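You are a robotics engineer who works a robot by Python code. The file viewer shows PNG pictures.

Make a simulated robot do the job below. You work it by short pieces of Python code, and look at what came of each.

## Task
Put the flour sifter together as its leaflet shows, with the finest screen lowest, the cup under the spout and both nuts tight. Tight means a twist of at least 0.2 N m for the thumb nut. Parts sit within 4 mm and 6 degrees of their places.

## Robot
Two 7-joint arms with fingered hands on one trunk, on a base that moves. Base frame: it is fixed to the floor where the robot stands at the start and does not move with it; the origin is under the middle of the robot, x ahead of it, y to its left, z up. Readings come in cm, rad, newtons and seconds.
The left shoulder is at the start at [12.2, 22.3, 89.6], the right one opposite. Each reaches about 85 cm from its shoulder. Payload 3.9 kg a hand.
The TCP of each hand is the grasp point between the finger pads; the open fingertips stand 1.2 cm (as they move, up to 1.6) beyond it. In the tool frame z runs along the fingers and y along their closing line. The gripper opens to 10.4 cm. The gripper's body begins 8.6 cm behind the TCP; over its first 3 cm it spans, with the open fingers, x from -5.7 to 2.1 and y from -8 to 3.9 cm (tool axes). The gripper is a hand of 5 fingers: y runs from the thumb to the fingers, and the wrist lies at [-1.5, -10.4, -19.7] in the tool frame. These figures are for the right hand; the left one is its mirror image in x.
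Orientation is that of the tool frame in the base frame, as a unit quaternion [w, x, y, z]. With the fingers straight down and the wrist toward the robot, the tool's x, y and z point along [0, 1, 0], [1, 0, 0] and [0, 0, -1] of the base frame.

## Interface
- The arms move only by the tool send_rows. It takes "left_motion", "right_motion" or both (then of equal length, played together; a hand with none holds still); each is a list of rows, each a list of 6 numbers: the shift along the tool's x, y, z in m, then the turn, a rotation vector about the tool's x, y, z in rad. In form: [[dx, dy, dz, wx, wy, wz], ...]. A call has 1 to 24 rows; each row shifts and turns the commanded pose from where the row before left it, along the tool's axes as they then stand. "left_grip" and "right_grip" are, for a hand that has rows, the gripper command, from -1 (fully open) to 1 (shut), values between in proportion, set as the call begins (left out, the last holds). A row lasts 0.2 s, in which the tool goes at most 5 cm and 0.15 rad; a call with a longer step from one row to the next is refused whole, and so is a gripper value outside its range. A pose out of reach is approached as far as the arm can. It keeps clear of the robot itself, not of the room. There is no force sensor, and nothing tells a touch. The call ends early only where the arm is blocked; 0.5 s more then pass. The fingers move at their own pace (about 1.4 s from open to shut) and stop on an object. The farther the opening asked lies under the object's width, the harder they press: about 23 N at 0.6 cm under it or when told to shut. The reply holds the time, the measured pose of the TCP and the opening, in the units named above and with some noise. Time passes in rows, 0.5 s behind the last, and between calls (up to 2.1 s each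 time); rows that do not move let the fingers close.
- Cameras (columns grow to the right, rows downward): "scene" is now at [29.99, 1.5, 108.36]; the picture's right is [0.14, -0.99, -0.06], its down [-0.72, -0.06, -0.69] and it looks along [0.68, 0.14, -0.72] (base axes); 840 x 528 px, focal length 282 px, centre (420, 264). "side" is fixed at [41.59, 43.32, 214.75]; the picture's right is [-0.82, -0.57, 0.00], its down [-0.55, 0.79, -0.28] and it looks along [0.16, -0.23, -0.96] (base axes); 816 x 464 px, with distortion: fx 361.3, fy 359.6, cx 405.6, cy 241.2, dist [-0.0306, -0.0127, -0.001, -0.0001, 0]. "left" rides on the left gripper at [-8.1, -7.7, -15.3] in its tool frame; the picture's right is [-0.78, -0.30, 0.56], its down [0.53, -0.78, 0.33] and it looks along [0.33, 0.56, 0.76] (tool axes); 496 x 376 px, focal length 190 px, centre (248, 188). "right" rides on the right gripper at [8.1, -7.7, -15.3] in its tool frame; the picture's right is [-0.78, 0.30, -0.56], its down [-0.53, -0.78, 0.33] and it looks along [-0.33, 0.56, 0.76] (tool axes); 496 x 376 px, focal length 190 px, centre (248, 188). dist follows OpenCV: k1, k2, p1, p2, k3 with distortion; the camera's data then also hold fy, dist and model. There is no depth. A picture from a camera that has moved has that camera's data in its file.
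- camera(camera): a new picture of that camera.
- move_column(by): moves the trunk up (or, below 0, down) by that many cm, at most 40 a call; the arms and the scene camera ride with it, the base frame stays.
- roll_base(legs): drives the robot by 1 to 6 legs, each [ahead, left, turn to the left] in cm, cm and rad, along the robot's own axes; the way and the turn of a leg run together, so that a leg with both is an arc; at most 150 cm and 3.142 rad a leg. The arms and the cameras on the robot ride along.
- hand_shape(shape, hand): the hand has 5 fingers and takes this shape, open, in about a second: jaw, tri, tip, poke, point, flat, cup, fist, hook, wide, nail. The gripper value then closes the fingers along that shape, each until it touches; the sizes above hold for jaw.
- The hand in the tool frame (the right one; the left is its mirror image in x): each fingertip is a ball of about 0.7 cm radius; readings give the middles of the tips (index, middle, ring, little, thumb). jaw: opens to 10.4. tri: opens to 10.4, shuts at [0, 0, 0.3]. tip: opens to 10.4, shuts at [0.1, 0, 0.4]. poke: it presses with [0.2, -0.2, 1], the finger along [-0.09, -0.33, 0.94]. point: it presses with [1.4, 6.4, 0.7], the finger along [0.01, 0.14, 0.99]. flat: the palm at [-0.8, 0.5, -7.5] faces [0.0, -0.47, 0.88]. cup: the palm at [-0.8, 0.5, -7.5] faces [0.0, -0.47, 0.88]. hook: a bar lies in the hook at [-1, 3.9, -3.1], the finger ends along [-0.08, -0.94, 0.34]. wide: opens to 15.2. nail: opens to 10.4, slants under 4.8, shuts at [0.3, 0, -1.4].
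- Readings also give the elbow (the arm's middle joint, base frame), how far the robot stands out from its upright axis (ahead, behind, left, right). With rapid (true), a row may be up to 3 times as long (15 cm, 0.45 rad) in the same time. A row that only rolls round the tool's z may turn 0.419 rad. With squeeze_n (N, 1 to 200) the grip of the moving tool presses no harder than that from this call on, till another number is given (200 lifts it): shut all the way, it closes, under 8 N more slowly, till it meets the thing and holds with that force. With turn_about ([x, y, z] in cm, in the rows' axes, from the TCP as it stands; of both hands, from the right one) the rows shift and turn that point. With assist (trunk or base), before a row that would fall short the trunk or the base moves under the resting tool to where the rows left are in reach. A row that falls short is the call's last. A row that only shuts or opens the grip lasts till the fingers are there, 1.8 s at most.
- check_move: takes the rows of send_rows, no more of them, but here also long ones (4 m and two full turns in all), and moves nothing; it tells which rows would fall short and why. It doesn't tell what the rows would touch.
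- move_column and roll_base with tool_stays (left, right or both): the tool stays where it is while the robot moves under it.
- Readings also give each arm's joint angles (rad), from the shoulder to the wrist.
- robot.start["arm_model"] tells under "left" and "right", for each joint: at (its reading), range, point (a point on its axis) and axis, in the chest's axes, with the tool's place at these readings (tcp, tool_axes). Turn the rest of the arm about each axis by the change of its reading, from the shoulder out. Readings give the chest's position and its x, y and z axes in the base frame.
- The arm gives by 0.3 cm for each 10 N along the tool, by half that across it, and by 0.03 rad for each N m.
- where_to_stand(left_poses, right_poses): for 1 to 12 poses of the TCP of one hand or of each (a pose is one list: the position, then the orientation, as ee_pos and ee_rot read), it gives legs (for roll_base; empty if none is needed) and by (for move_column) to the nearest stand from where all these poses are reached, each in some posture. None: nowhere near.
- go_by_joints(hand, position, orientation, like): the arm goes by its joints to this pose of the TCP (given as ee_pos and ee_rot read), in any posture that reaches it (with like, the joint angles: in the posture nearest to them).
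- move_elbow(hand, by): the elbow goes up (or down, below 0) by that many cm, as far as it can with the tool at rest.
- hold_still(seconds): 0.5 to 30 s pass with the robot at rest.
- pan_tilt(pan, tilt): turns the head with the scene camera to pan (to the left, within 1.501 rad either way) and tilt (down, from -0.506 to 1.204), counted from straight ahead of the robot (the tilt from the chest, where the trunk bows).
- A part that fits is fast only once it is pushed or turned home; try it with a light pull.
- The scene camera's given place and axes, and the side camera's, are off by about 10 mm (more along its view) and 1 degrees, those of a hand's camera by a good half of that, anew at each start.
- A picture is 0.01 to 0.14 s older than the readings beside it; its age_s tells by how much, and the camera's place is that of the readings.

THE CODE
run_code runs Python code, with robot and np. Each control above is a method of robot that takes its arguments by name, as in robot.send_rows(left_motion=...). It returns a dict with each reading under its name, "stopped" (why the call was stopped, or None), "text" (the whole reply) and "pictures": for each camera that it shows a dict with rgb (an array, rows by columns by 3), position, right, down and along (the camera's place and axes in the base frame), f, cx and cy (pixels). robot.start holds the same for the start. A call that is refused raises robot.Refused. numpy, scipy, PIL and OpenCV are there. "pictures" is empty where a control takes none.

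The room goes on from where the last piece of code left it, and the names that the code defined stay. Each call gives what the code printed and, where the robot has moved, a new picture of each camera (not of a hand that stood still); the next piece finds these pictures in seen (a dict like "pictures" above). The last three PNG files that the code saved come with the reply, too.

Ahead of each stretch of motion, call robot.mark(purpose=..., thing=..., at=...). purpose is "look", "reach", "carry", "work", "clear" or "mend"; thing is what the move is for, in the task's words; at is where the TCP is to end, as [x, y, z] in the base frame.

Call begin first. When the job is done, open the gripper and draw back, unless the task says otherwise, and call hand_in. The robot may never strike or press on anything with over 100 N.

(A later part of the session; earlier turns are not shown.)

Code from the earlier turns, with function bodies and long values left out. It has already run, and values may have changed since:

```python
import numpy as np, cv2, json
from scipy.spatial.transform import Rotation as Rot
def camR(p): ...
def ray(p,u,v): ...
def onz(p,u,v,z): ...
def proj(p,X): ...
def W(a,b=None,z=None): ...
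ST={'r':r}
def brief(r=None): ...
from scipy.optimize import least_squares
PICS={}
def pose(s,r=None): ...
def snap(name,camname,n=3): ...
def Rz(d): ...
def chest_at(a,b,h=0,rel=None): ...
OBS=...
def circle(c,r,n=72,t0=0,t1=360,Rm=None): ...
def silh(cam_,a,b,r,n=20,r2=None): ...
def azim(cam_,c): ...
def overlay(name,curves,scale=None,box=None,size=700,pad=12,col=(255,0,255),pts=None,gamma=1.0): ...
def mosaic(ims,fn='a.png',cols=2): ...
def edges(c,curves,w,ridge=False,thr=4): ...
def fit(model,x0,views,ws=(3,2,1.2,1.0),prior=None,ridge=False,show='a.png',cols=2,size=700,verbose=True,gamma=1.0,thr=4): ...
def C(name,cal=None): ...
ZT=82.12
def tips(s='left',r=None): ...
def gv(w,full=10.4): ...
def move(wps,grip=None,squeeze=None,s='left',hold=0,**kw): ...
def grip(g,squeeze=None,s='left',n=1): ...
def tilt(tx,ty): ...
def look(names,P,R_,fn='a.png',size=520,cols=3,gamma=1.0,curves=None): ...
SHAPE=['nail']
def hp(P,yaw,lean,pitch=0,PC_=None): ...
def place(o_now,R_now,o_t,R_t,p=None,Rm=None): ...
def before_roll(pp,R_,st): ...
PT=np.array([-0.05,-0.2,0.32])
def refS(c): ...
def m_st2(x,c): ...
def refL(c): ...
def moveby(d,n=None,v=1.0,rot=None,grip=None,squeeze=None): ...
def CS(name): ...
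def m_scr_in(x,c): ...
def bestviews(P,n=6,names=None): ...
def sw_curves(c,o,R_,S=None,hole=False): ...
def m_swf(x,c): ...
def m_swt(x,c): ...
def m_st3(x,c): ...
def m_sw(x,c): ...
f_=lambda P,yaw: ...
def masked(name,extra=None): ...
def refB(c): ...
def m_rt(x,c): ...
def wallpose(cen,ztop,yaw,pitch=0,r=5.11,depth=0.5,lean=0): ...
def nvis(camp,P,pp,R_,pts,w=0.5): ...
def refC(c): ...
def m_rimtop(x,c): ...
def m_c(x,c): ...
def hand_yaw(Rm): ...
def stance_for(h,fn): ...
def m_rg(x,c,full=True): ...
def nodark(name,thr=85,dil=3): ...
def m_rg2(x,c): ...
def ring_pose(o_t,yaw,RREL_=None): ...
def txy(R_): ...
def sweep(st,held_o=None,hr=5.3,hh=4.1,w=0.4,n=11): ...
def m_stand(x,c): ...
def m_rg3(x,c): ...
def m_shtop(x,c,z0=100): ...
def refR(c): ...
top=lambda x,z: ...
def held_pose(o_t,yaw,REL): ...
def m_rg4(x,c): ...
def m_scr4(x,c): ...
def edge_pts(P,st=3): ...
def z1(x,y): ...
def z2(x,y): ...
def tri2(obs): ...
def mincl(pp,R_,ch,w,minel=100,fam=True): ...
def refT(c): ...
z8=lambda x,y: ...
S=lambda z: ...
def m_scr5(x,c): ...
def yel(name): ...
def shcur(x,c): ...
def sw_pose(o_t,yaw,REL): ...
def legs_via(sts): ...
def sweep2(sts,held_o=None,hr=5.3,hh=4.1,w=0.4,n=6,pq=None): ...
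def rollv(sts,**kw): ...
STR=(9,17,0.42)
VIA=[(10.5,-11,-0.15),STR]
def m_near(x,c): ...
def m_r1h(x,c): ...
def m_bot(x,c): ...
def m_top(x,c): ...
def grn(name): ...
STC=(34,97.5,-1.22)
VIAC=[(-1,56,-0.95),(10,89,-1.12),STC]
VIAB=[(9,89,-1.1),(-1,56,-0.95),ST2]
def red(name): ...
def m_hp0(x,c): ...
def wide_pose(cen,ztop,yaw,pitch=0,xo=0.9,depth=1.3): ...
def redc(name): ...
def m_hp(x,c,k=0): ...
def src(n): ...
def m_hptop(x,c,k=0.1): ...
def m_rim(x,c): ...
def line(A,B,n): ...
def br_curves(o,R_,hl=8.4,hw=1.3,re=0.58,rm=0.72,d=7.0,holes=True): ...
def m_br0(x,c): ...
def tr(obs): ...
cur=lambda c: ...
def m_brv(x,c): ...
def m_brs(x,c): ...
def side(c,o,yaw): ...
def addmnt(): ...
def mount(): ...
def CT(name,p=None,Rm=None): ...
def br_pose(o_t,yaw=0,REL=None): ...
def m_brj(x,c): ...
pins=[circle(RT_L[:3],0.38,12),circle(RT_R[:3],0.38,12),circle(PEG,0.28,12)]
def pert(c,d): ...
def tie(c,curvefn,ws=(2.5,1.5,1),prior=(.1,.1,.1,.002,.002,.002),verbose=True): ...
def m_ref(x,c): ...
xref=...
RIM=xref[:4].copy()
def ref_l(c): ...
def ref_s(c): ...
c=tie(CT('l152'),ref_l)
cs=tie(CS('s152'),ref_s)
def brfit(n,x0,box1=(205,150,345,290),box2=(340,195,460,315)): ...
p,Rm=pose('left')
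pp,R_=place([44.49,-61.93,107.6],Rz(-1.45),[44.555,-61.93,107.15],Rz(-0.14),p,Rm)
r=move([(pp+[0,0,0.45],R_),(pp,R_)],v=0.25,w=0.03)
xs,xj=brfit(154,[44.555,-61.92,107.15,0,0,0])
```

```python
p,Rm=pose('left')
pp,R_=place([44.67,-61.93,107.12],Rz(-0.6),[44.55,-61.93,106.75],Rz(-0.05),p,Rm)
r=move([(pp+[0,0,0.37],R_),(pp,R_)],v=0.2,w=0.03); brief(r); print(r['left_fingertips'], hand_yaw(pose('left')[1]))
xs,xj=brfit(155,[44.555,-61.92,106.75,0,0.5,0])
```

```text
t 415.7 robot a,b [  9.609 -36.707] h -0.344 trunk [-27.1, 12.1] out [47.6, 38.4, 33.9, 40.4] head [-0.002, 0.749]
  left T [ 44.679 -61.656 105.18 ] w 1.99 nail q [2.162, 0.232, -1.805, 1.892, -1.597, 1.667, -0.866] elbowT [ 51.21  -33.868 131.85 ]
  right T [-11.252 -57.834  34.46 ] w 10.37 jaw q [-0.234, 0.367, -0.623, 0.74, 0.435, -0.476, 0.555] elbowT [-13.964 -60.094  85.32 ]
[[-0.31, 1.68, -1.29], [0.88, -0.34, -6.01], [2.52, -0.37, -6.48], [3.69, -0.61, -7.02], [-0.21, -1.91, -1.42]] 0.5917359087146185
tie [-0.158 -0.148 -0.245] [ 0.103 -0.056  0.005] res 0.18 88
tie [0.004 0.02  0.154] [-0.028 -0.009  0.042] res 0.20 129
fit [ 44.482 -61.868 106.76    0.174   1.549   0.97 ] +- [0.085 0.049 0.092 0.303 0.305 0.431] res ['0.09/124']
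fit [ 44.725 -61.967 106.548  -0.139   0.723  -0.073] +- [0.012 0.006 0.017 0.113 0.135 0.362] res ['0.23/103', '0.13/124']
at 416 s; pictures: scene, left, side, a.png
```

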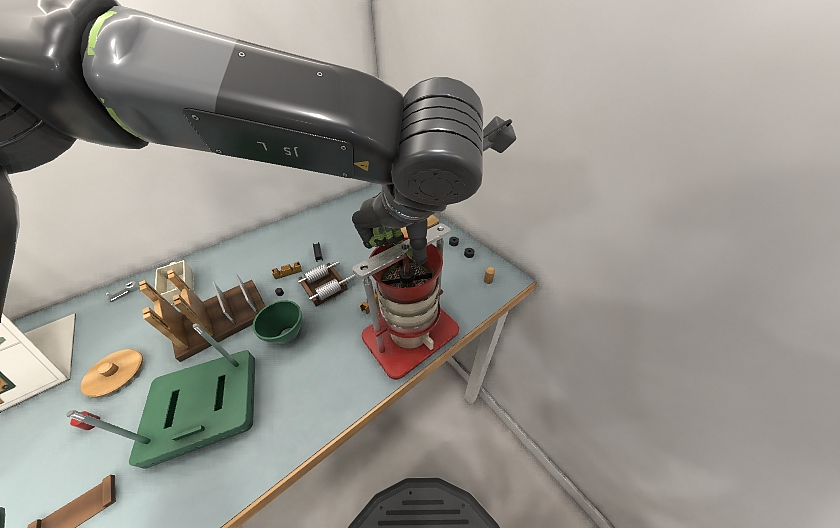

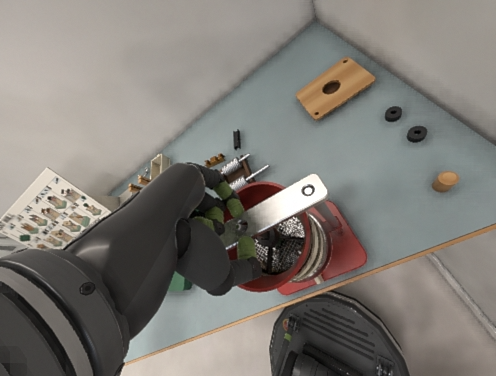

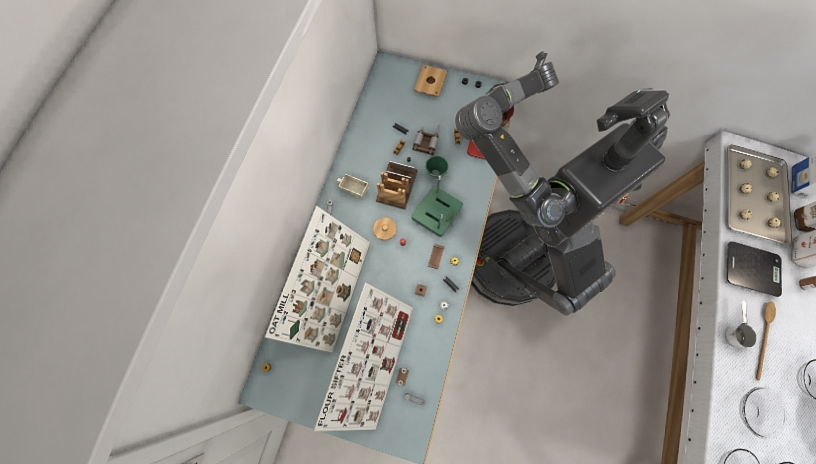

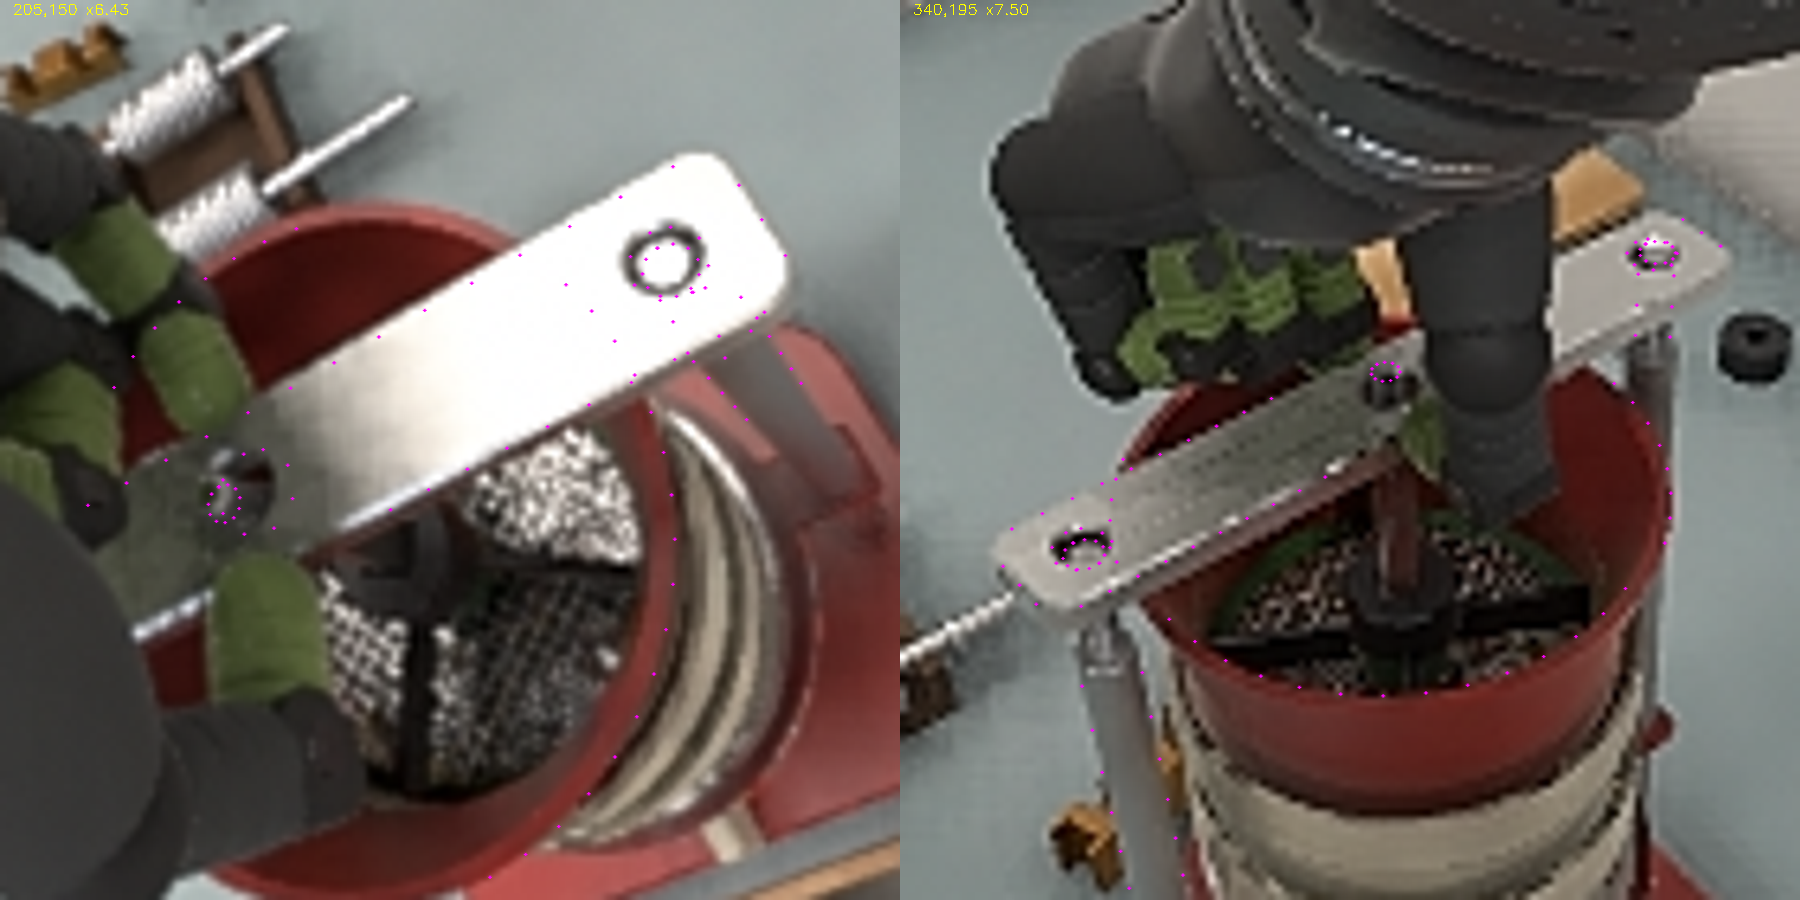

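```python
cs=CS('s155'); c=CT('l155'); tp=tips(); print(tp)
def onb(c,u,v,b):
    o,d=ray(c,u,v); return o+d*(b-o[1])/d[1]
for uv in [(1490,527),(1558,490),(1450,480)]:
    print([onb(cs,340+(uv[0]-900)/7.5,195+uv[1]/7.5,b).round(2) for b in (tp[4,1]+0.8,tp[4,1],tp[4,1]-0.8)])
for uv in [(290,830),(365,790),(340,700)]:
    print([onb(c,205+uv[0]/6.43,150+uv[1]/6.43,b).round(2) for b in (tp[4,1],tp[4,1]-0.8)])
```

```text
[[ 46.417 -61.872 106.41 ]
 [ 44.589 -60.427 111.137]
 [ 44.559 -58.762 111.512]
 [ 44.327 -57.565 111.992]
 [ 42.835 -61.802 106.693]]
[array([ 40.26, -61.  , 106.9 ]), array([ 41.29, -61.8 , 105.56]), array([ 42.32, -62.6 , 104.23])]
[array([ 38.35, -61.  , 109.31]), array([ 39.29, -61.8 , 108.09]), array([ 40.22, -62.6 , 106.88])]
[array([ 41.45, -61.  , 107.21]), array([ 42.53, -61.8 , 105.89]), array([ 43.62, -62.6 , 104.58])]
[array([ 39.81, -61.8 , 108.02]), array([ 39.61, -62.6 , 109.46])]
[array([ 40.23, -61.8 , 105.65]), array([ 39.97, -62.6 , 107.34])]
[array([ 41.5 , -61.8 , 105.48]), array([ 41.12, -62.6 , 107.18])]
at 416 s; pictures: none, as the robot has not moved
```

```python
p,Rm=pose('left')
r=move([(p+[0,0,-1.82],Rm)],v=0.45,hold=1); brief(r); print(r['left_fingertips'], hand_yaw(pose('left')[1]), pose('left')[0]-p)
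xs,xj=brfit(156,[44.555,-61.92,104.9,0,0.5,0],box2=(340,205,460,325))
```

```text
t 417.2 robot a,b [  9.609 -36.707] h -0.344 trunk [-27.1, 12.1] out [47.6, 38.4, 33.8, 40.4] head [-0.002, 0.749]
  left T [ 44.641 -61.612 103.47 ] w 1.99 nail q [2.135, 0.227, -1.827, 1.908, -1.627, 1.651, -0.838] elbowT [ 51.679 -34.645 130.97 ]
  right T [-11.262 -57.831  34.46 ] w 10.37 jaw q [-0.234, 0.367, -0.623, 0.74, 0.435, -0.476, 0.555] elbowT [-13.964 -60.094  85.32 ]
[[-0.31, 1.68, -1.29], [0.88, -0.34, -6.01], [2.52, -0.37, -6.48], [3.69, -0.61, -7.02], [-0.21, -1.91, -1.42]] 0.5917359087146185 [-0.038  0.044 -1.71 ]
tie [-0.053 -0.076  0.153] [ 0.051  0.139 -0.008] res 0.40 82
tie [0.004 0.04  0.143] [-0.032 -0.021 -0.01 ] res 0.19 131
fit [ 44.619 -61.951 104.903   0.329   1.477  -0.303] +- [0.083 0.048 0.094 0.294 0.319 0.508] res ['0.15/122']
fit [ 44.597 -61.89  104.964   0.029   1.442  -2.902] +- [0.012 0.006 0.017 0.114 0.158 0.404] res ['0.21/117', '0.20/122']
at 417 s; pictures: scene, left, side, a.png
```

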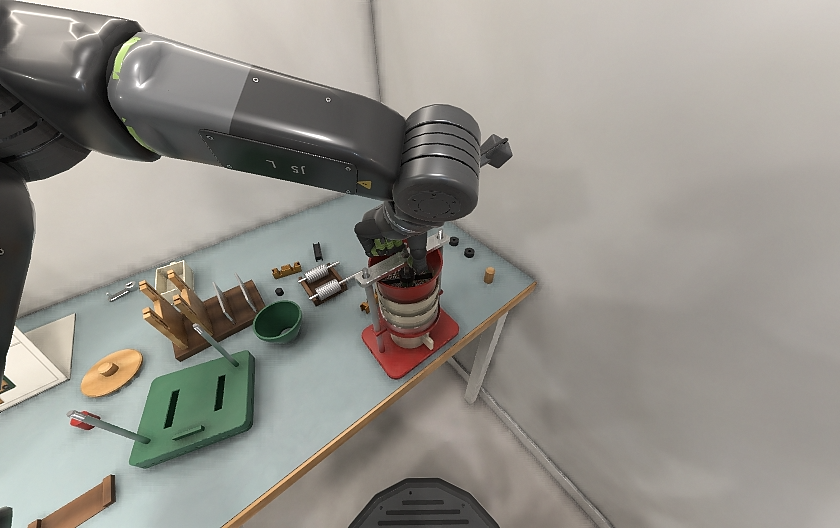

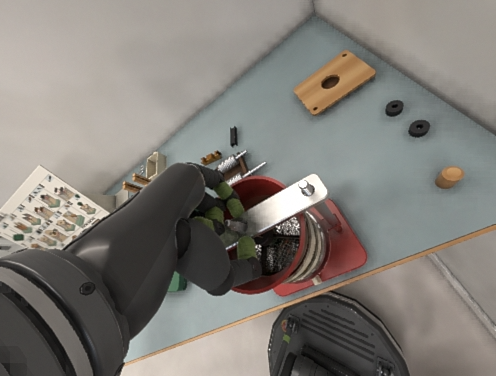

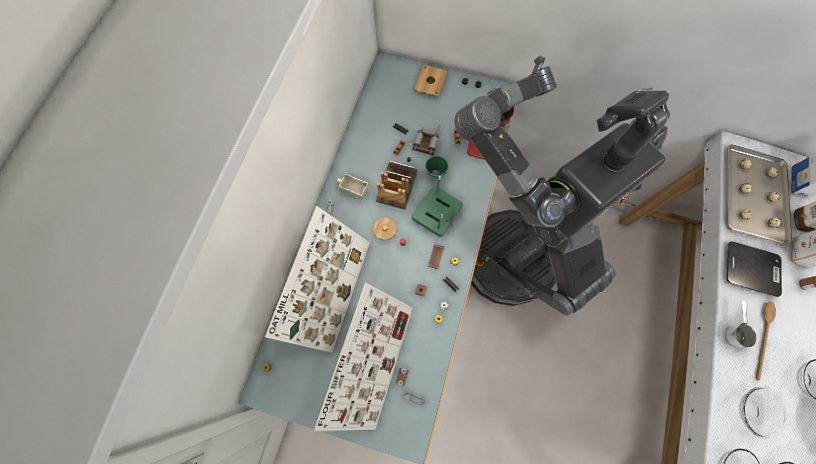

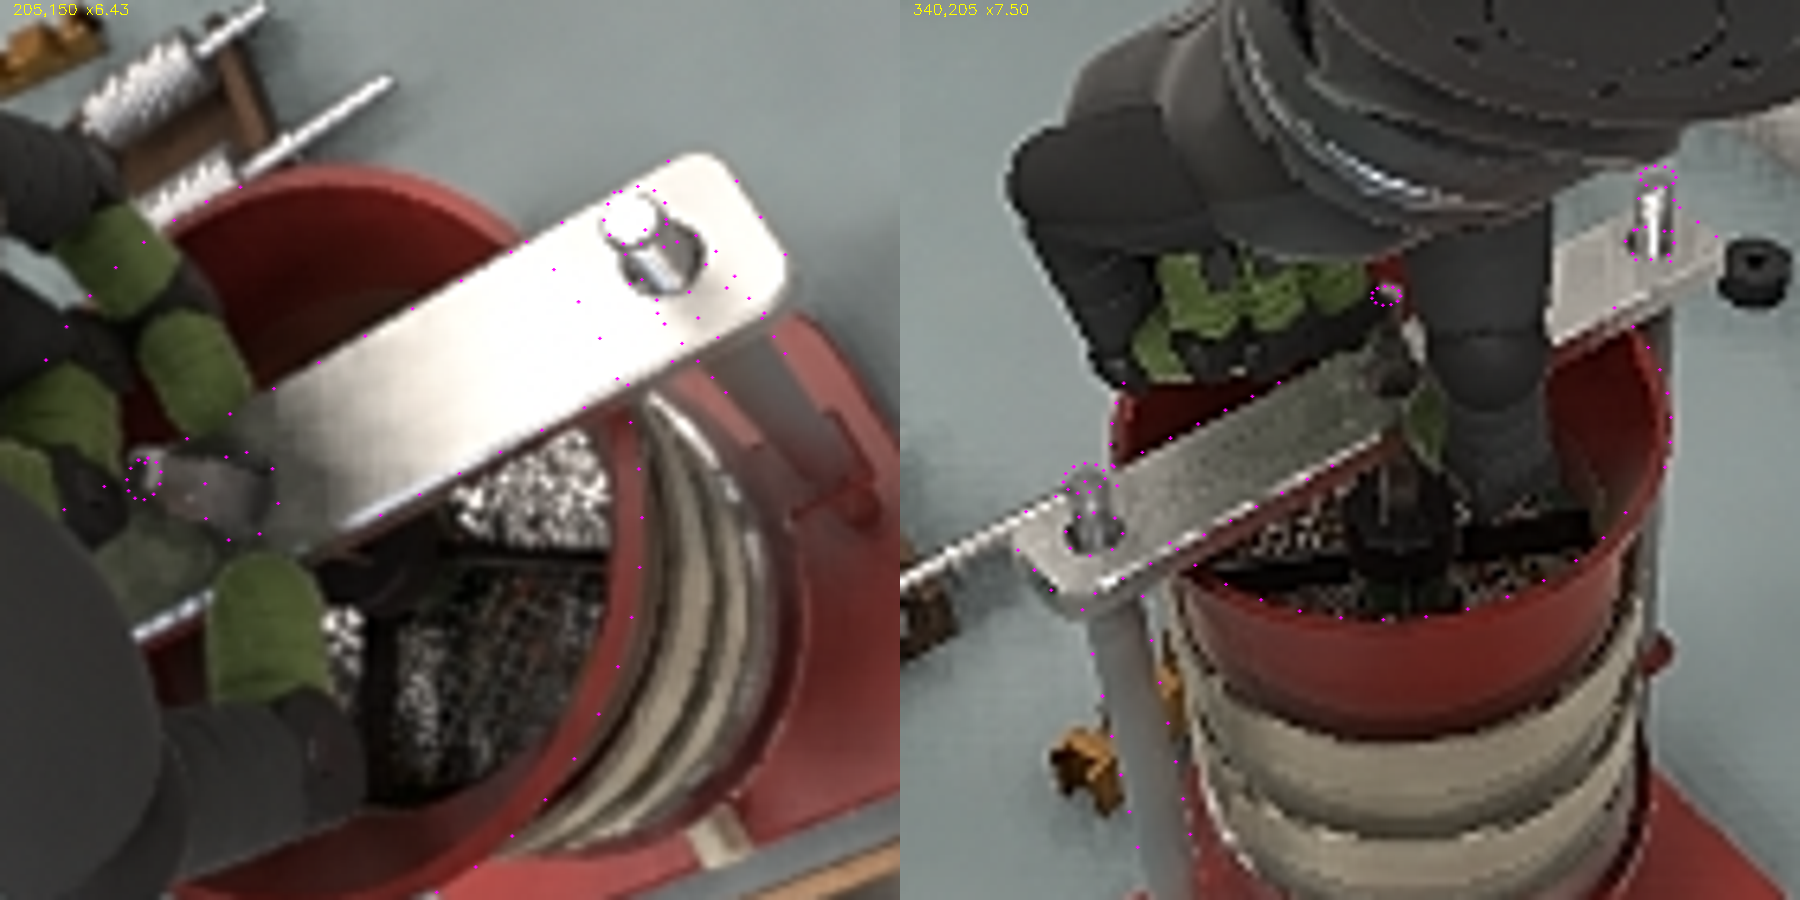

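```python
p,Rm=pose('left')
robot.mark(purpose='clear',thing='bridge',at=W(*(p+[0,0,7])).tolist())
r=grip(gv(3.3))
r=move([(p+[0,0.15,2.5],Rm),(p+[0,0.4,7],Rm)],v=1.8); brief(r)
snap('l157','left'); snap('s157','scene')
def m_brall(x,c): return br_curves(x[:3],tilt(x[4],x[5])@Rz(x[3]),8.33,1.245,0.534,0.657,holes=False)
cs=tie(CS('s157'),ref_s); c=tie(CT('l157'),ref_l)
xb=fit(m_brall,[44.55,-61.93,104.8,0,0,0],[c,cs],prior=[1,1,1,3,3,3],size=900)
```

```text
width 3.35 [[-0.15, 2.41, -1.31], [0.9, -0.31, -4.84], [2.46, -0.55, -5.69], [3.66, -0.75, -6.43], [-0.19, -2.48, -1.51]]
t 420.2 robot a,b [  9.609 -36.707] h -0.344 trunk [-27.1, 12.1] out [47.8, 38.4, 34.3, 40.4] head [-0.002, 0.749]
  left T [ 44.716 -61.289 110.41 ] w 3.35 nail q [2.232, 0.253, -1.733, 1.838, -1.52, 1.737, -0.955] elbowT [ 50.621 -33.229 133.59 ]
  right T [-11.252 -57.834  34.46 ] w 10.37 jaw q [-0.234, 0.367, -0.623, 0.74, 0.435, -0.476, 0.555] elbowT [-13.964 -60.094  85.32 ]
tie [-0.005  0.025  0.105] [-0.016 -0.007 -0.02 ] res 0.18 131
tie [-0.155 -0.158 -0.307] [ 0.138 -0.085  0.056] res 0.26 89
fit [ 44.89  -61.995 104.421  -1.289  -1.377  -0.533] +- [0.013 0.014 0.019 0.121 0.185 0.394] res ['0.59/84', '0.09/94']
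at 420 s; pictures: scene, left, side, a.png
```

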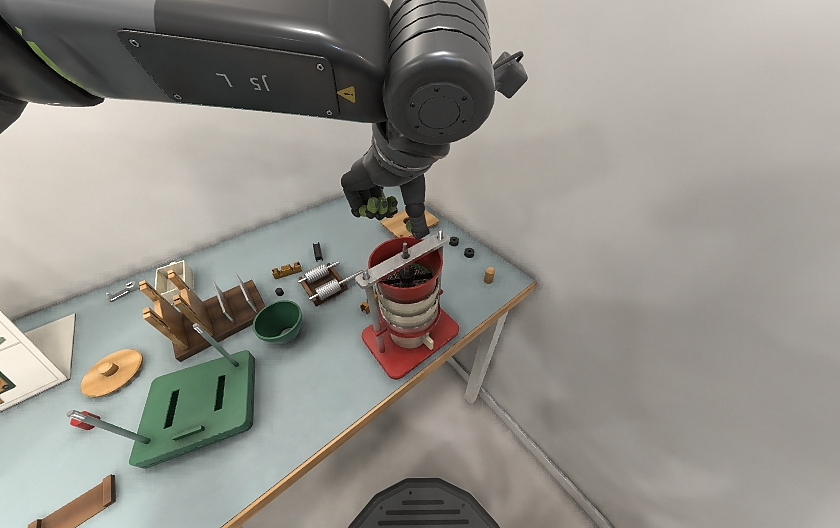

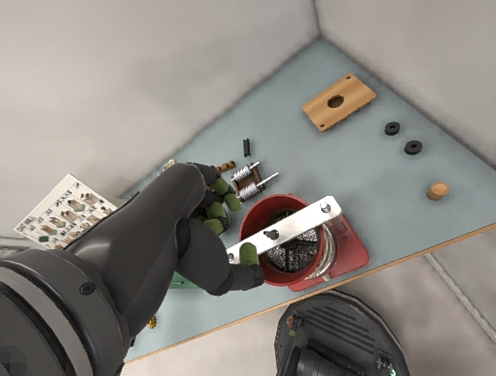

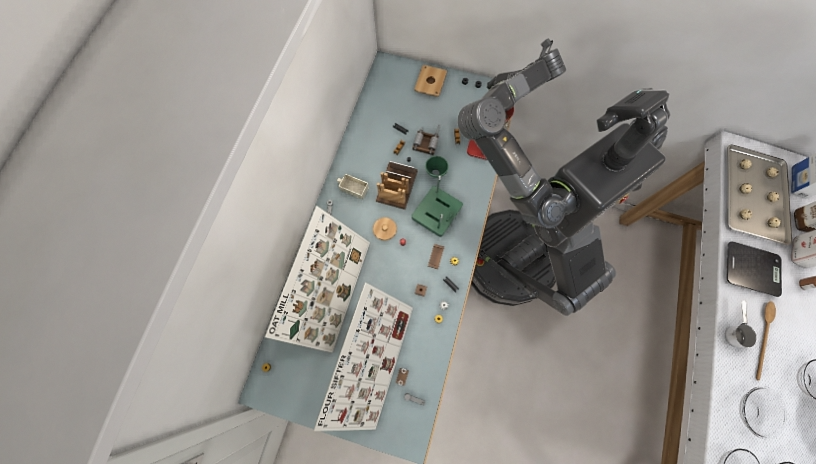

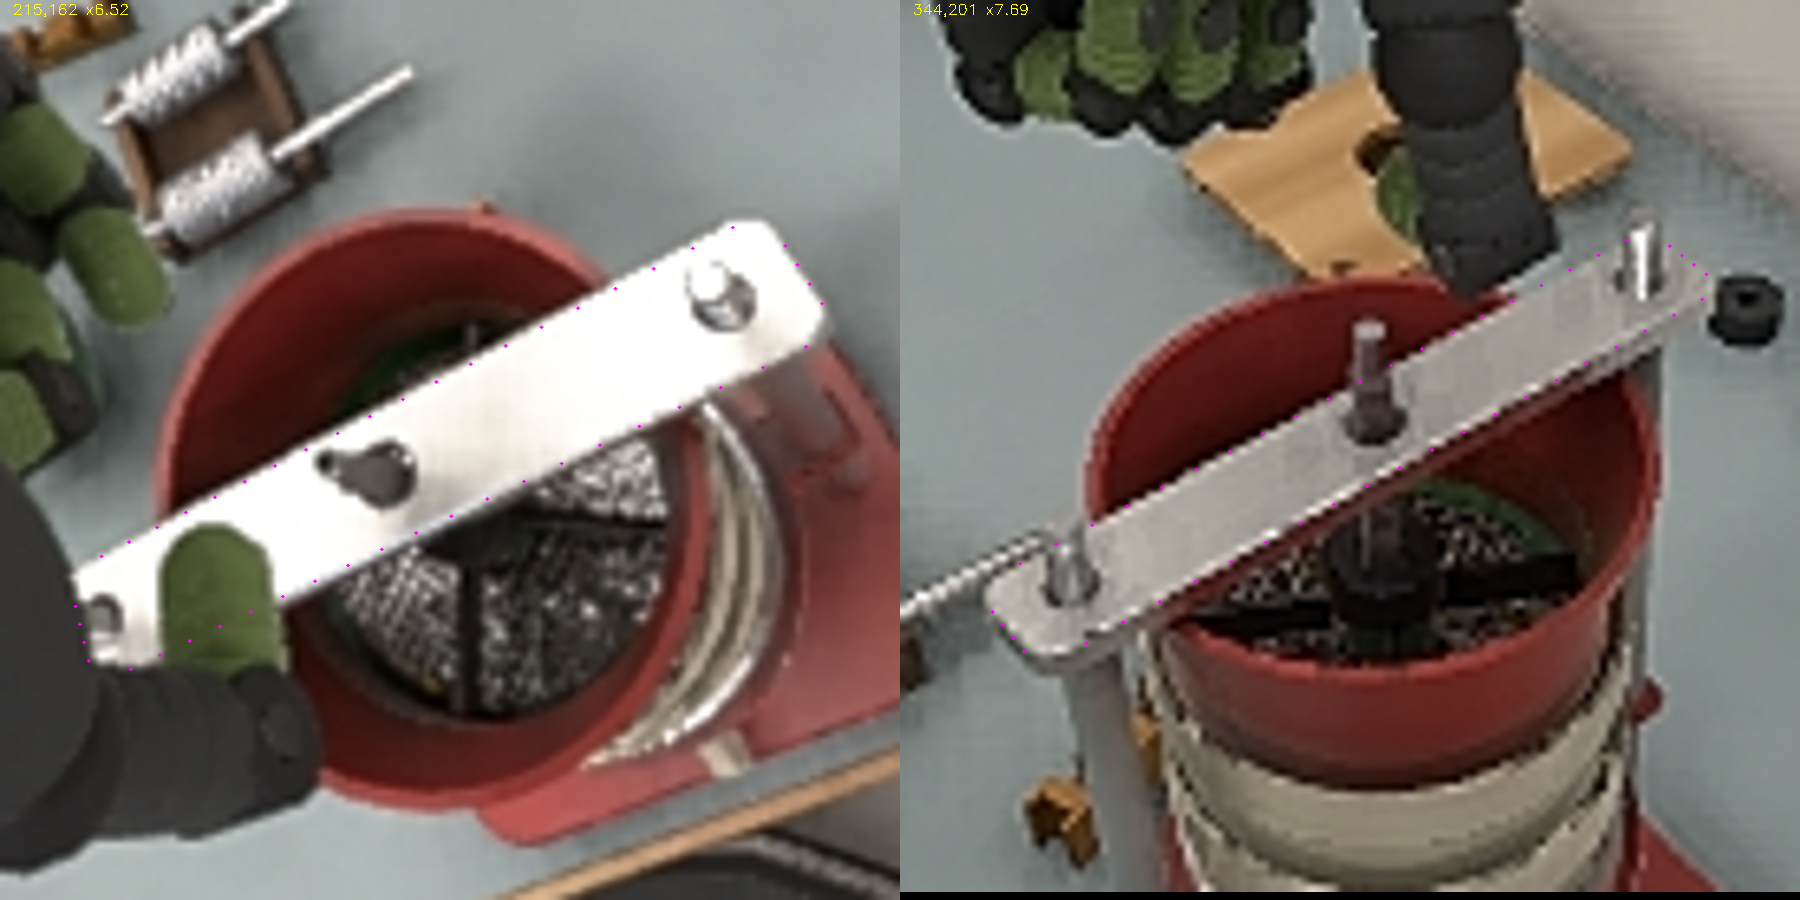

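```python
xb=fit(m_brall,[44.55,-61.93,104.8,0,0,0],[C('l157'),CS('s157')],prior=[1,1,1,3,3,3],show=None)
xb=fit(m_brall,[44.55,-61.93,104.8,0,0,0],[CT('l157'),CS('s157')],prior=[1,1,1,3,3,3],show=None)
def bestviews(P,R_=2,n=12,cams=('scene','left','right')):
    P=np.array(P,float); L=[]
    for k in PICS:
        if PICS[k]['cam'] not in cams: continue
        c=C(k); d=(P-c['position'])@c['along']
        if d<3: continue
        u=proj(c,P); H_,W_=c['rgb'].shape[:2]
        if 8<u[0]<W_-8 and 8<u[1]<H_-8:
            v=c['position']-P; L.append((round(float(c['f']/d),1),k,round(float(np.degrees(np.arcsin(v[2]/np.linalg.norm(v))))),round(float(np.degrees(np.arctan2(v[1],v[0]))))))
    L.sort(reverse=True); return L[:n]
L=bestviews([52,36.6,83],n=18); print(L)
look([l[1] for l in L[:12]],[52,36.6,83],4.5,size=450,cols=4)
```

```text
fit [ 44.607 -61.858 104.803  -0.236  -0.107  -0.054] +- [0.01  0.011 0.017 0.107 0.172 0.37 ] res ['0.28/80', '0.08/93']
fit [ 44.582 -61.892 104.825  -0.543  -0.447   0.024] +- [0.011 0.01  0.017 0.106 0.153 0.363] res ['0.24/79', '0.07/95']
[(13.1, 'l104', 71, -154), (12.3, 'l105', 72, -153), (10.5, 'L2b', 60, -158), (10.5, 'L2', 60, -158), (10.4, 'L3', 48, -160), (6.9, 's3', 42, -121), (6.9, 'l103', 80, -149), (6.2, 's22', 58, -150), (6.2, 's21', 58, -150), (6.0, 'l65', 41, -93), (5.9, 'l70', 40, -92), (5.9, 'l66', 40, -92), (5.7, 'lf1b', 83, -9), (5.7, 'lf1', 83, -9), (5.6, 'l112', 26, -76), (5.6, 'L1', 33, -123), (5.5, 'l113', 27, -76), (5.3, 's48', 33, -107)]
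at 420 s; pictures: a.png
```

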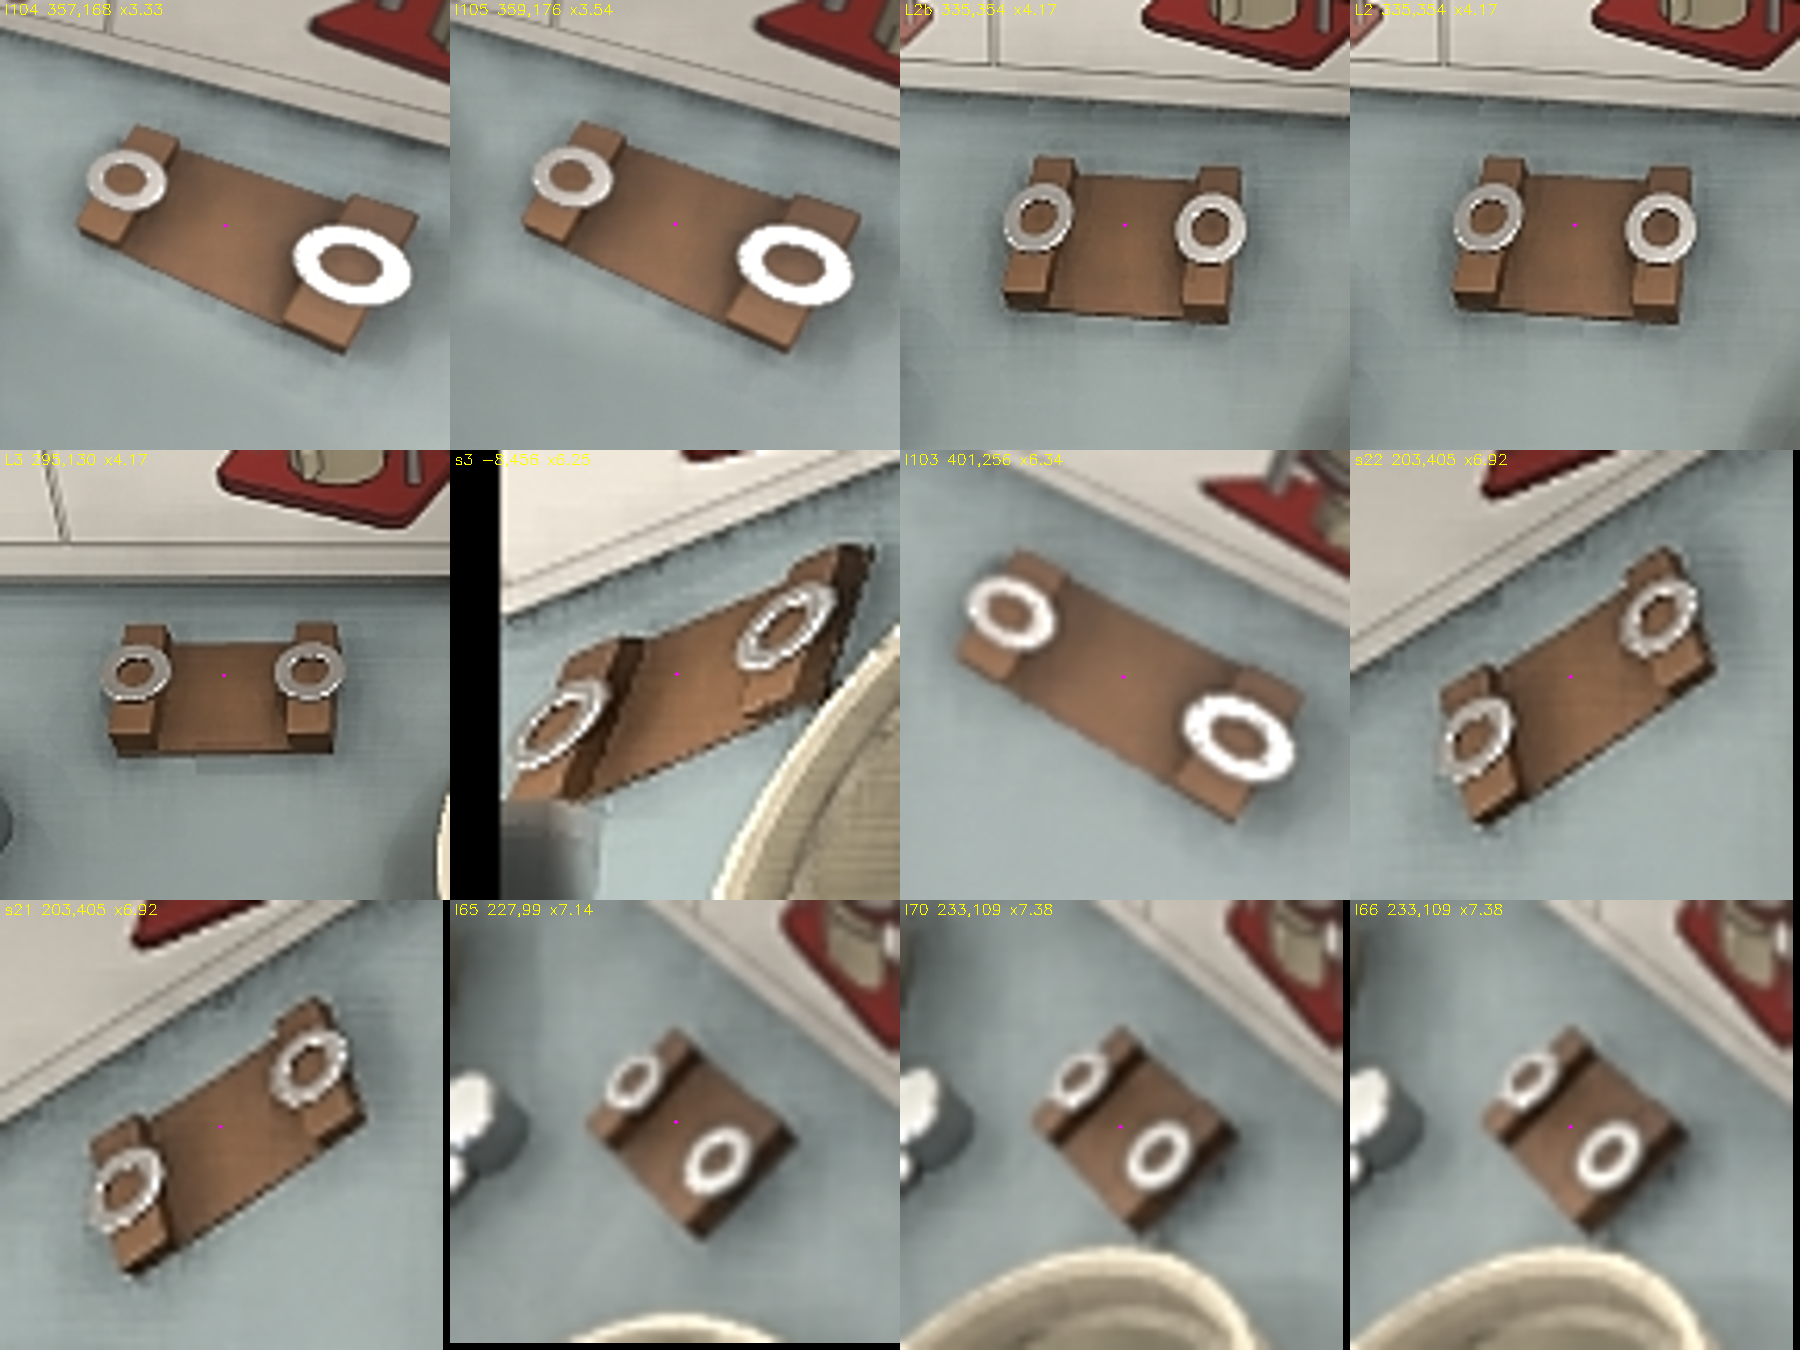

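```python
BRT=104.81
def m_w2(x,c):
    out=[]
    for o in (np.array([x[0],x[1],x[4]]),np.array([x[2],x[3],x[4]])):
        az=azim(c,o); out+=[circle(o,x[5],26,az+70,az+290),circle(o,x[6],12,az-80,az+80)]
    return out
xw=fit(m_w2,[52,38.7,52,34.5,83.4,0.85,0.43],[C('l104'),C('l105'),C('L3'),CS('s22'),C('l65'),CS('s3')],ws=(6,4,3,2,1.2,1),prior=[1,1,1,1,1,.2,.2],cols=3,size=600)
```

```text
fit [51.933 38.55  52.241 34.709 82.859  0.775  0.488] +- [0.007 0.008 0.007 0.004 0.011 0.004 0.005] res ['0.36/48', '0.25/50', '0.29/73', '0.41/75', '0.40/67', '0.33/72']
at 420 s; pictures: a.png
```

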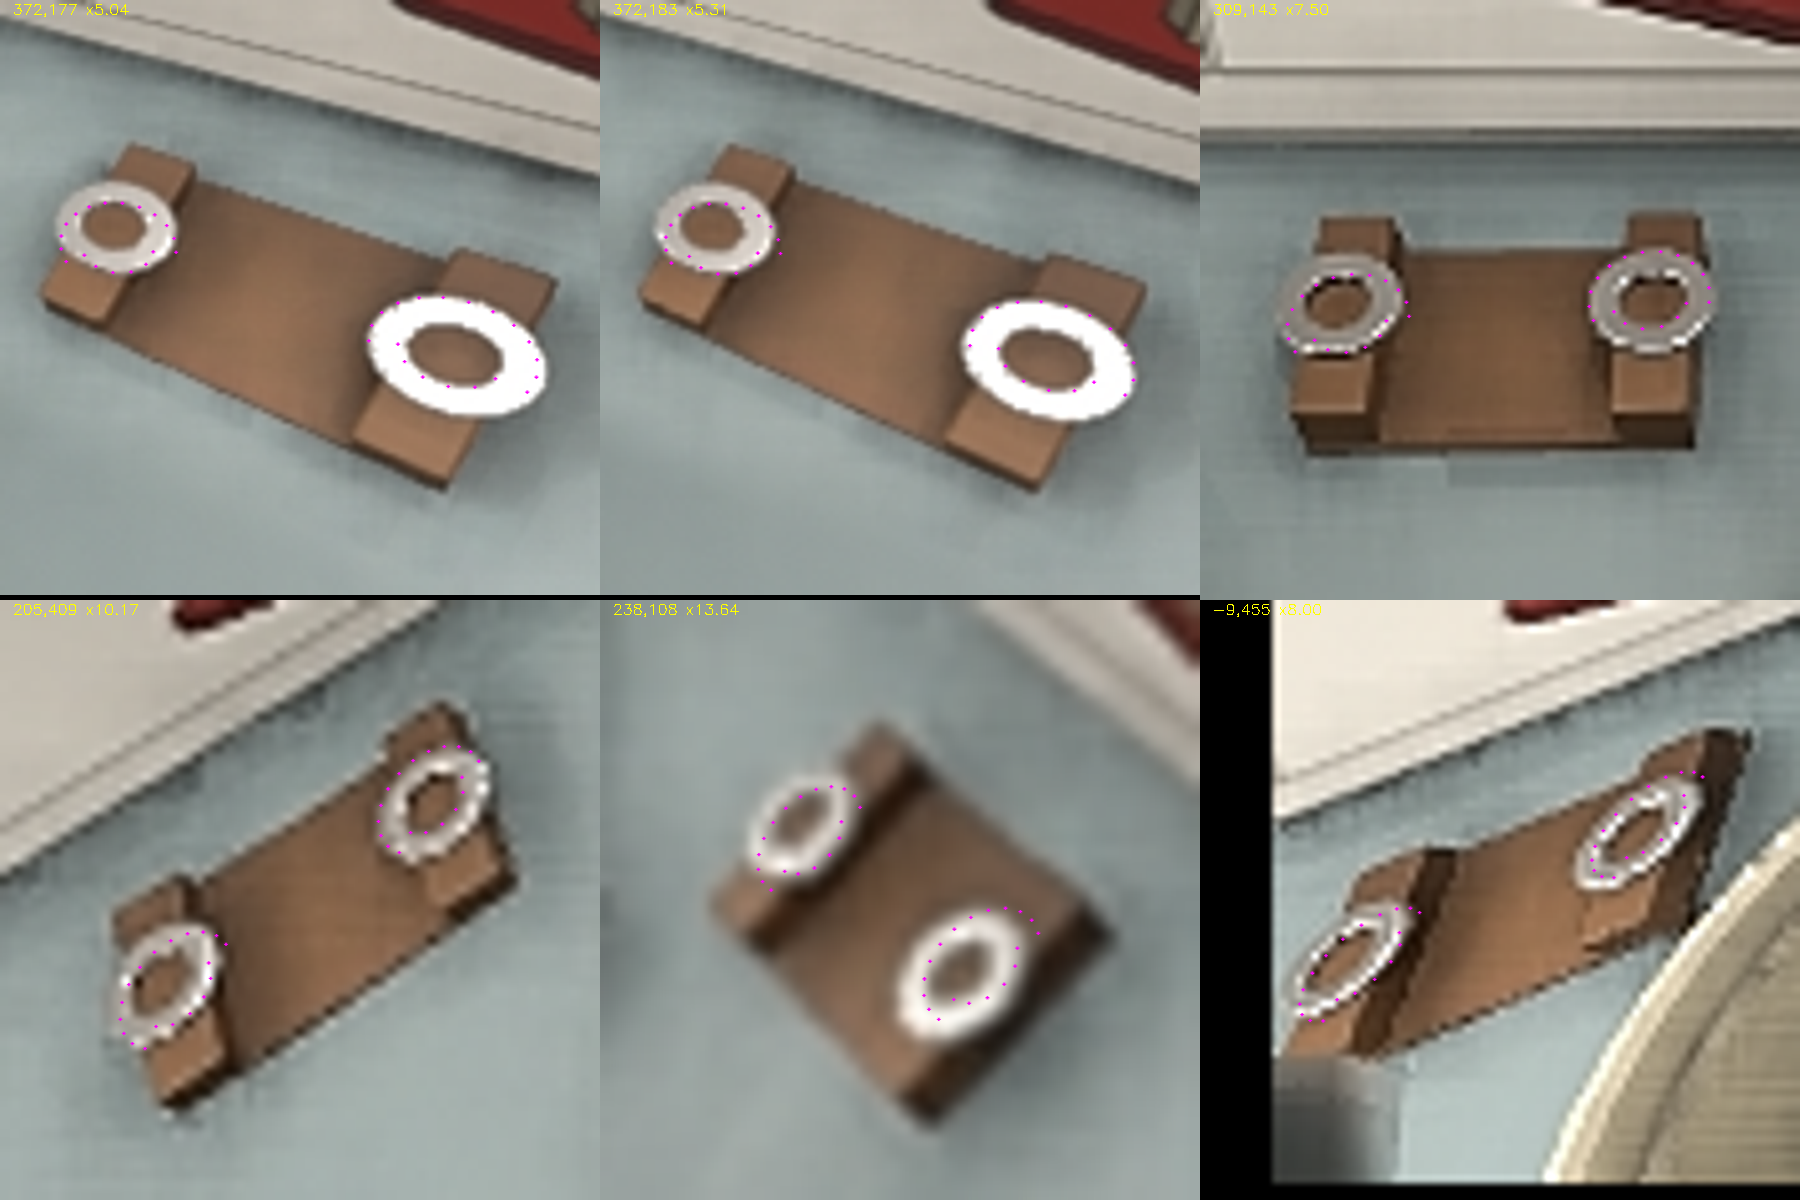

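```python
D_={'l104':((372,177,5.04),(115,226),(456,356)),'l105':((372,183,5.31),(115,228),(447,361)),'L3':((309,143,7.5),(140,302),(452,299)),'s22':((205,409,10.17),(166,385),(434,203)),'l65':((238,108,13.64),(202,226),(361,373)),'s3':((-9,455,8.0),(152,361),(440,233))}
Ws=[]
for j in (1,2):
    obs=[((CS(k) if PICS[k]['cam']=='scene' else C(k)),(v[0][0]+v[j][0]/v[0][2],v[0][1]+v[j][1]/v[0][2])) for k,v in D_.items()]
    X_,e=tri2(obs); print(X_,e); Ws.append(X_)
def m_w1(x,c):
    o=x[:3]; return [circle(o,x[3],36),circle(o,x[4],20)]
for nm in ['l104','l105','L3','L2']:
    for X_ in Ws:
        fit(m_w1,[*X_,0.8,0.42],[C(nm)],ws=(3,2,1.2),prior=[.3,.3,.001,.2,.2],show=None)
# rib corners in l104 and L3, l65
print([onz(C('l104'),372+u/5.04,177+v/5.04,Ws[0][2]-0.2).round(2) for u,v in [(131,144),(196,160),(105,308),(41,291),(459,249),(557,281),(446,480),(353,440)]])
print([onz(C('L3'),309+u/7.5,143+v/7.5,z).round(2) for u,v,z in [(92,412,Ws[0][2]-0.2),(105,455,ZT),(412,414,Ws[0][2]-0.2),(492,414,Ws[0][2]-0.2),(492,452,ZT),(200,135,ZT),(500,137,ZT)]])
```

```text
[52.079 38.647 83.028] [0.1, 0.09, 0.07, 0.07, 0.09, 0.1]
[52.07  34.645 83.08 ] [0.07, 0.05, 0.02, 0.04, 0.05, 0.04]
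fit [52.181 38.68  83.028  0.792  0.439] +- [0.007 0.008 0.001 0.008 0.006] res ['0.10/44']
fit [52.155 34.652 83.08   0.798  0.431] +- [0.005 0.004 0.001 0.004 0.005] res ['0.07/47']
fit [52.144 38.755 83.028  0.786  0.437] +- [0.007 0.008 0.001 0.008 0.007] res ['0.13/44']
fit [52.118 34.714 83.08   0.802  0.434] +- [0.005 0.006 0.001 0.006 0.005] res ['0.09/43']
fit [52.101 38.651 83.028  0.811  0.424] +- [0.008 0.008 0.001 0.007 0.009] res ['0.08/56']
fit [52.031 34.617 83.08   0.809  0.421] +- [0.009 0.007 0.001 0.007 0.009] res ['0.09/56']
fit [52.054 38.634 83.028  0.796  0.429] +- [0.007 0.007 0.001 0.006 0.008] res ['0.10/56']
fit [52.007 34.612 83.08   0.794  0.441] +- [0.007 0.007 0.001 0.006 0.008] res ['0.07/56']
[array([53.76, 39.12, 82.83]), array([53.84, 38.22, 82.83]), array([50.86, 38.26, 82.83]), array([50.68, 39.14, 82.83]), array([53.73, 35.1 , 82.83]), array([53.72, 34.17, 82.83]), array([50.58, 34.19, 82.83]), array([50.55, 35.1 , 82.83])]
[array([50.55, 39.1 , 82.83]), array([50.42, 39.15, 82.12]), array([50.45, 35.08, 82.83]), array([50.44, 34.07, 82.83]), array([50.38, 34.18, 82.12]), array([55.79, 38.52, 82.12]), array([55.68, 34.35, 82.12])]
at 420 s; pictures: none, as the robot has not moved
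```

```python
SHAPE[0]='tip'
WA=[np.array([52.08,38.65,82.98]),np.array([52.07,34.65,82.98])]
OBS['bridge']=(np.array([[44.55+da,b,104.4] for da in (-0.85,0.85) for b in np.linspace(-69.9,-54,33)]),0.45)
print(STR,VIA,STC,VIAC,VIAB)
res=[]
for yaw in (-90,90):
  pw,Rw=hp(WA[1],yaw,0,0,PT)
  for a in (-2,3,8,13,17):
    for b in (-20,-10,0,10,20,30,40,50):
        if np.hypot(a-42,b-56)<41.5: continue
        for h in (0.9,0.6,0.3,0,-0.33,-0.66):
            ch=chest_at(a,b,h); s1=mincl(pw,Rw,ch,3.0,98)
            if s1 is None: continue
            res.append((np.hypot(a-14,b+39)+25*abs(h+0.66),yaw,(a,b,h),s1))
res=[r_ for r_ in res if r_[3][1]>0.35]; res.sort(key=lambda r:r[0])
for r_ in res[:20]: print(round(r_[0]),r_[1:])
```

```text
(9, 17, 0.42) [(10.5, -11, -0.15), (9, 17, 0.42)] (34, 97.5, -1.22) [(-1, 56, -0.95), (10, 89, -1.12), (34, 97.5, -1.22)] [(9, 89, -1.1), (-1, 56, -0.95), (15.8, -39.4, -0.66)]
19 (-90, (13, -20, -0.66), (1.19, 0.42, [1.35, 2.14, -2.14, 1.06, -0.47, 1.44, 0.74], [34.0, 28.0, 119.0], '-0.1 little-leafA'))
19 (90, (13, -20, -0.66), (1.69, 0.39, [-0.01, 2.18, -1.57, 1.98, -2.32, 0.46, -0.17], [47.0, 17.0, 132.0], '0.5 cam-leafA'))
19 (-90, (17, -20, -0.66), (1.03, 0.37, [1.19, 2.19, -2.19, 1.17, -0.32, 1.36, 0.61], [37.0, 28.0, 122.0], '-0.1 little-leafA'))
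19 (90, (17, -20, -0.66), (1.59, 0.36, [0.16, 2.2, -1.74, 2.06, -2.51, 0.52, -0.08], [48.0, 19.0, 133.0], '0.5 cam-leafA'))
20 (-90, (8, -20, -0.66), (1.25, 0.45, [1.61, 2.05, -2.11, 0.88, -0.67, 1.56, 0.86], [31.0, 28.0, 114.0], '-0.1 little-leafA'))
20 (90, (8, -20, -0.66), (1.81, 0.43, [0.29, 2.14, -1.56, 1.86, -2.01, 0.66, -0.62], [39.0, 21.0, 131.0], '0.5 cam-leafA'))
22 (90, (3, -20, -0.66), (2.02, 0.51, [0.57, 2.06, -1.56, 1.71, -1.93, 0.88, -0.86], [32.0, 23.0, 127.0], '0.5 cam-leafA'))
25 (90, (-2, -20, -0.66), (2.02, 0.61, [0.72, 1.95, -1.53, 1.54, -1.9, 1.01, -1.01], [28.0, 24.0, 123.0], '0.5 cam-leafA'))
27 (-90, (13, -20, -0.33), (1.41, 0.55, [1.56, 1.79, -1.98, 1.11, -0.74, 1.46, 1.01], [29.0, 32.0, 115.0], '-0.1 little-leafA'))
27 (90, (13, -20, -0.33), (2.02, 0.57, [0.68, 1.91, -1.33, 1.95, -2.17, 1.21, -0.84], [29.0, 31.0, 123.0], '0.5 cam-leafA'))
27 (-90, (17, -20, -0.33), (1.41, 0.58, [1.5, 1.9, -1.94, 1.24, -0.76, 1.43, 1.0], [29.0, 33.0, 116.0], '-0.1 little-leafA'))
27 (90, (17, -20, -0.33), (1.89, 0.46, [0.17, 2.07, -1.13, 2.06, -2.17, 0.94, -0.59], [36.0, 28.0, 129.0], '0.5 cam-leafA'))
28 (-90, (8, -20, -0.33), (1.41, 0.52, [1.27, 1.6, -1.78, 0.89, -0.62, 1.49, 0.96], [29.0, 31.0, 115.0], '-0.1 little-leafA'))
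28 (90, (8, -20, -0.33), (2.02, 0.72, [0.64, 1.79, -1.18, 1.79, -2.13, 1.28, -0.93], [26.0, 31.0, 120.0], '0.5 cam-leafA'))
29 (-90, (13, -10, -0.66), (1.39, 0.49, [0.38, 2.07, -1.83, 1.55, 0.27, 1.08, 0.37], [43.0, 32.0, 128.0], '-0.1 little-leafA'))
29 (-90, (17, -10, -0.66), (1.24, 0.44, [0.43, 2.12, -1.94, 1.64, 0.27, 1.04, 0.28], [46.0, 32.0, 129.0], '-0.1 little-leafA'))
30 (-90, (8, -10, -0.66), (1.41, 0.53, [0.65, 2.03, -1.81, 1.41, -0.0, 1.11, 0.66], [37.0, 34.0, 126.0], '-0.1 little-leafA'))
30 (90, (8, -10, -0.66), (1.74, 0.41, [1.27, 2.14, -1.86, 2.11, -2.22, 1.41, -0.73], [29.0, 38.0, 120.0], '0.5 cam-leafA'))
30 (-90, (3, -20, -0.33), (1.14, 0.41, [1.45, 1.37, -2.09, 0.54, -0.45, 1.6, 0.88], [31.0, 27.0, 113.0], '-0.1 little-leafA'))
30 (90, (3, -20, -0.33), (2.02, 0.78, [-0.15, 1.78, -0.43, 1.62, -2.01, 1.23, -0.96], [26.0, 29.0, 121.0], '0.5 cam-leafA'))
at 420 s; pictures: none, as the robot has not moved
```

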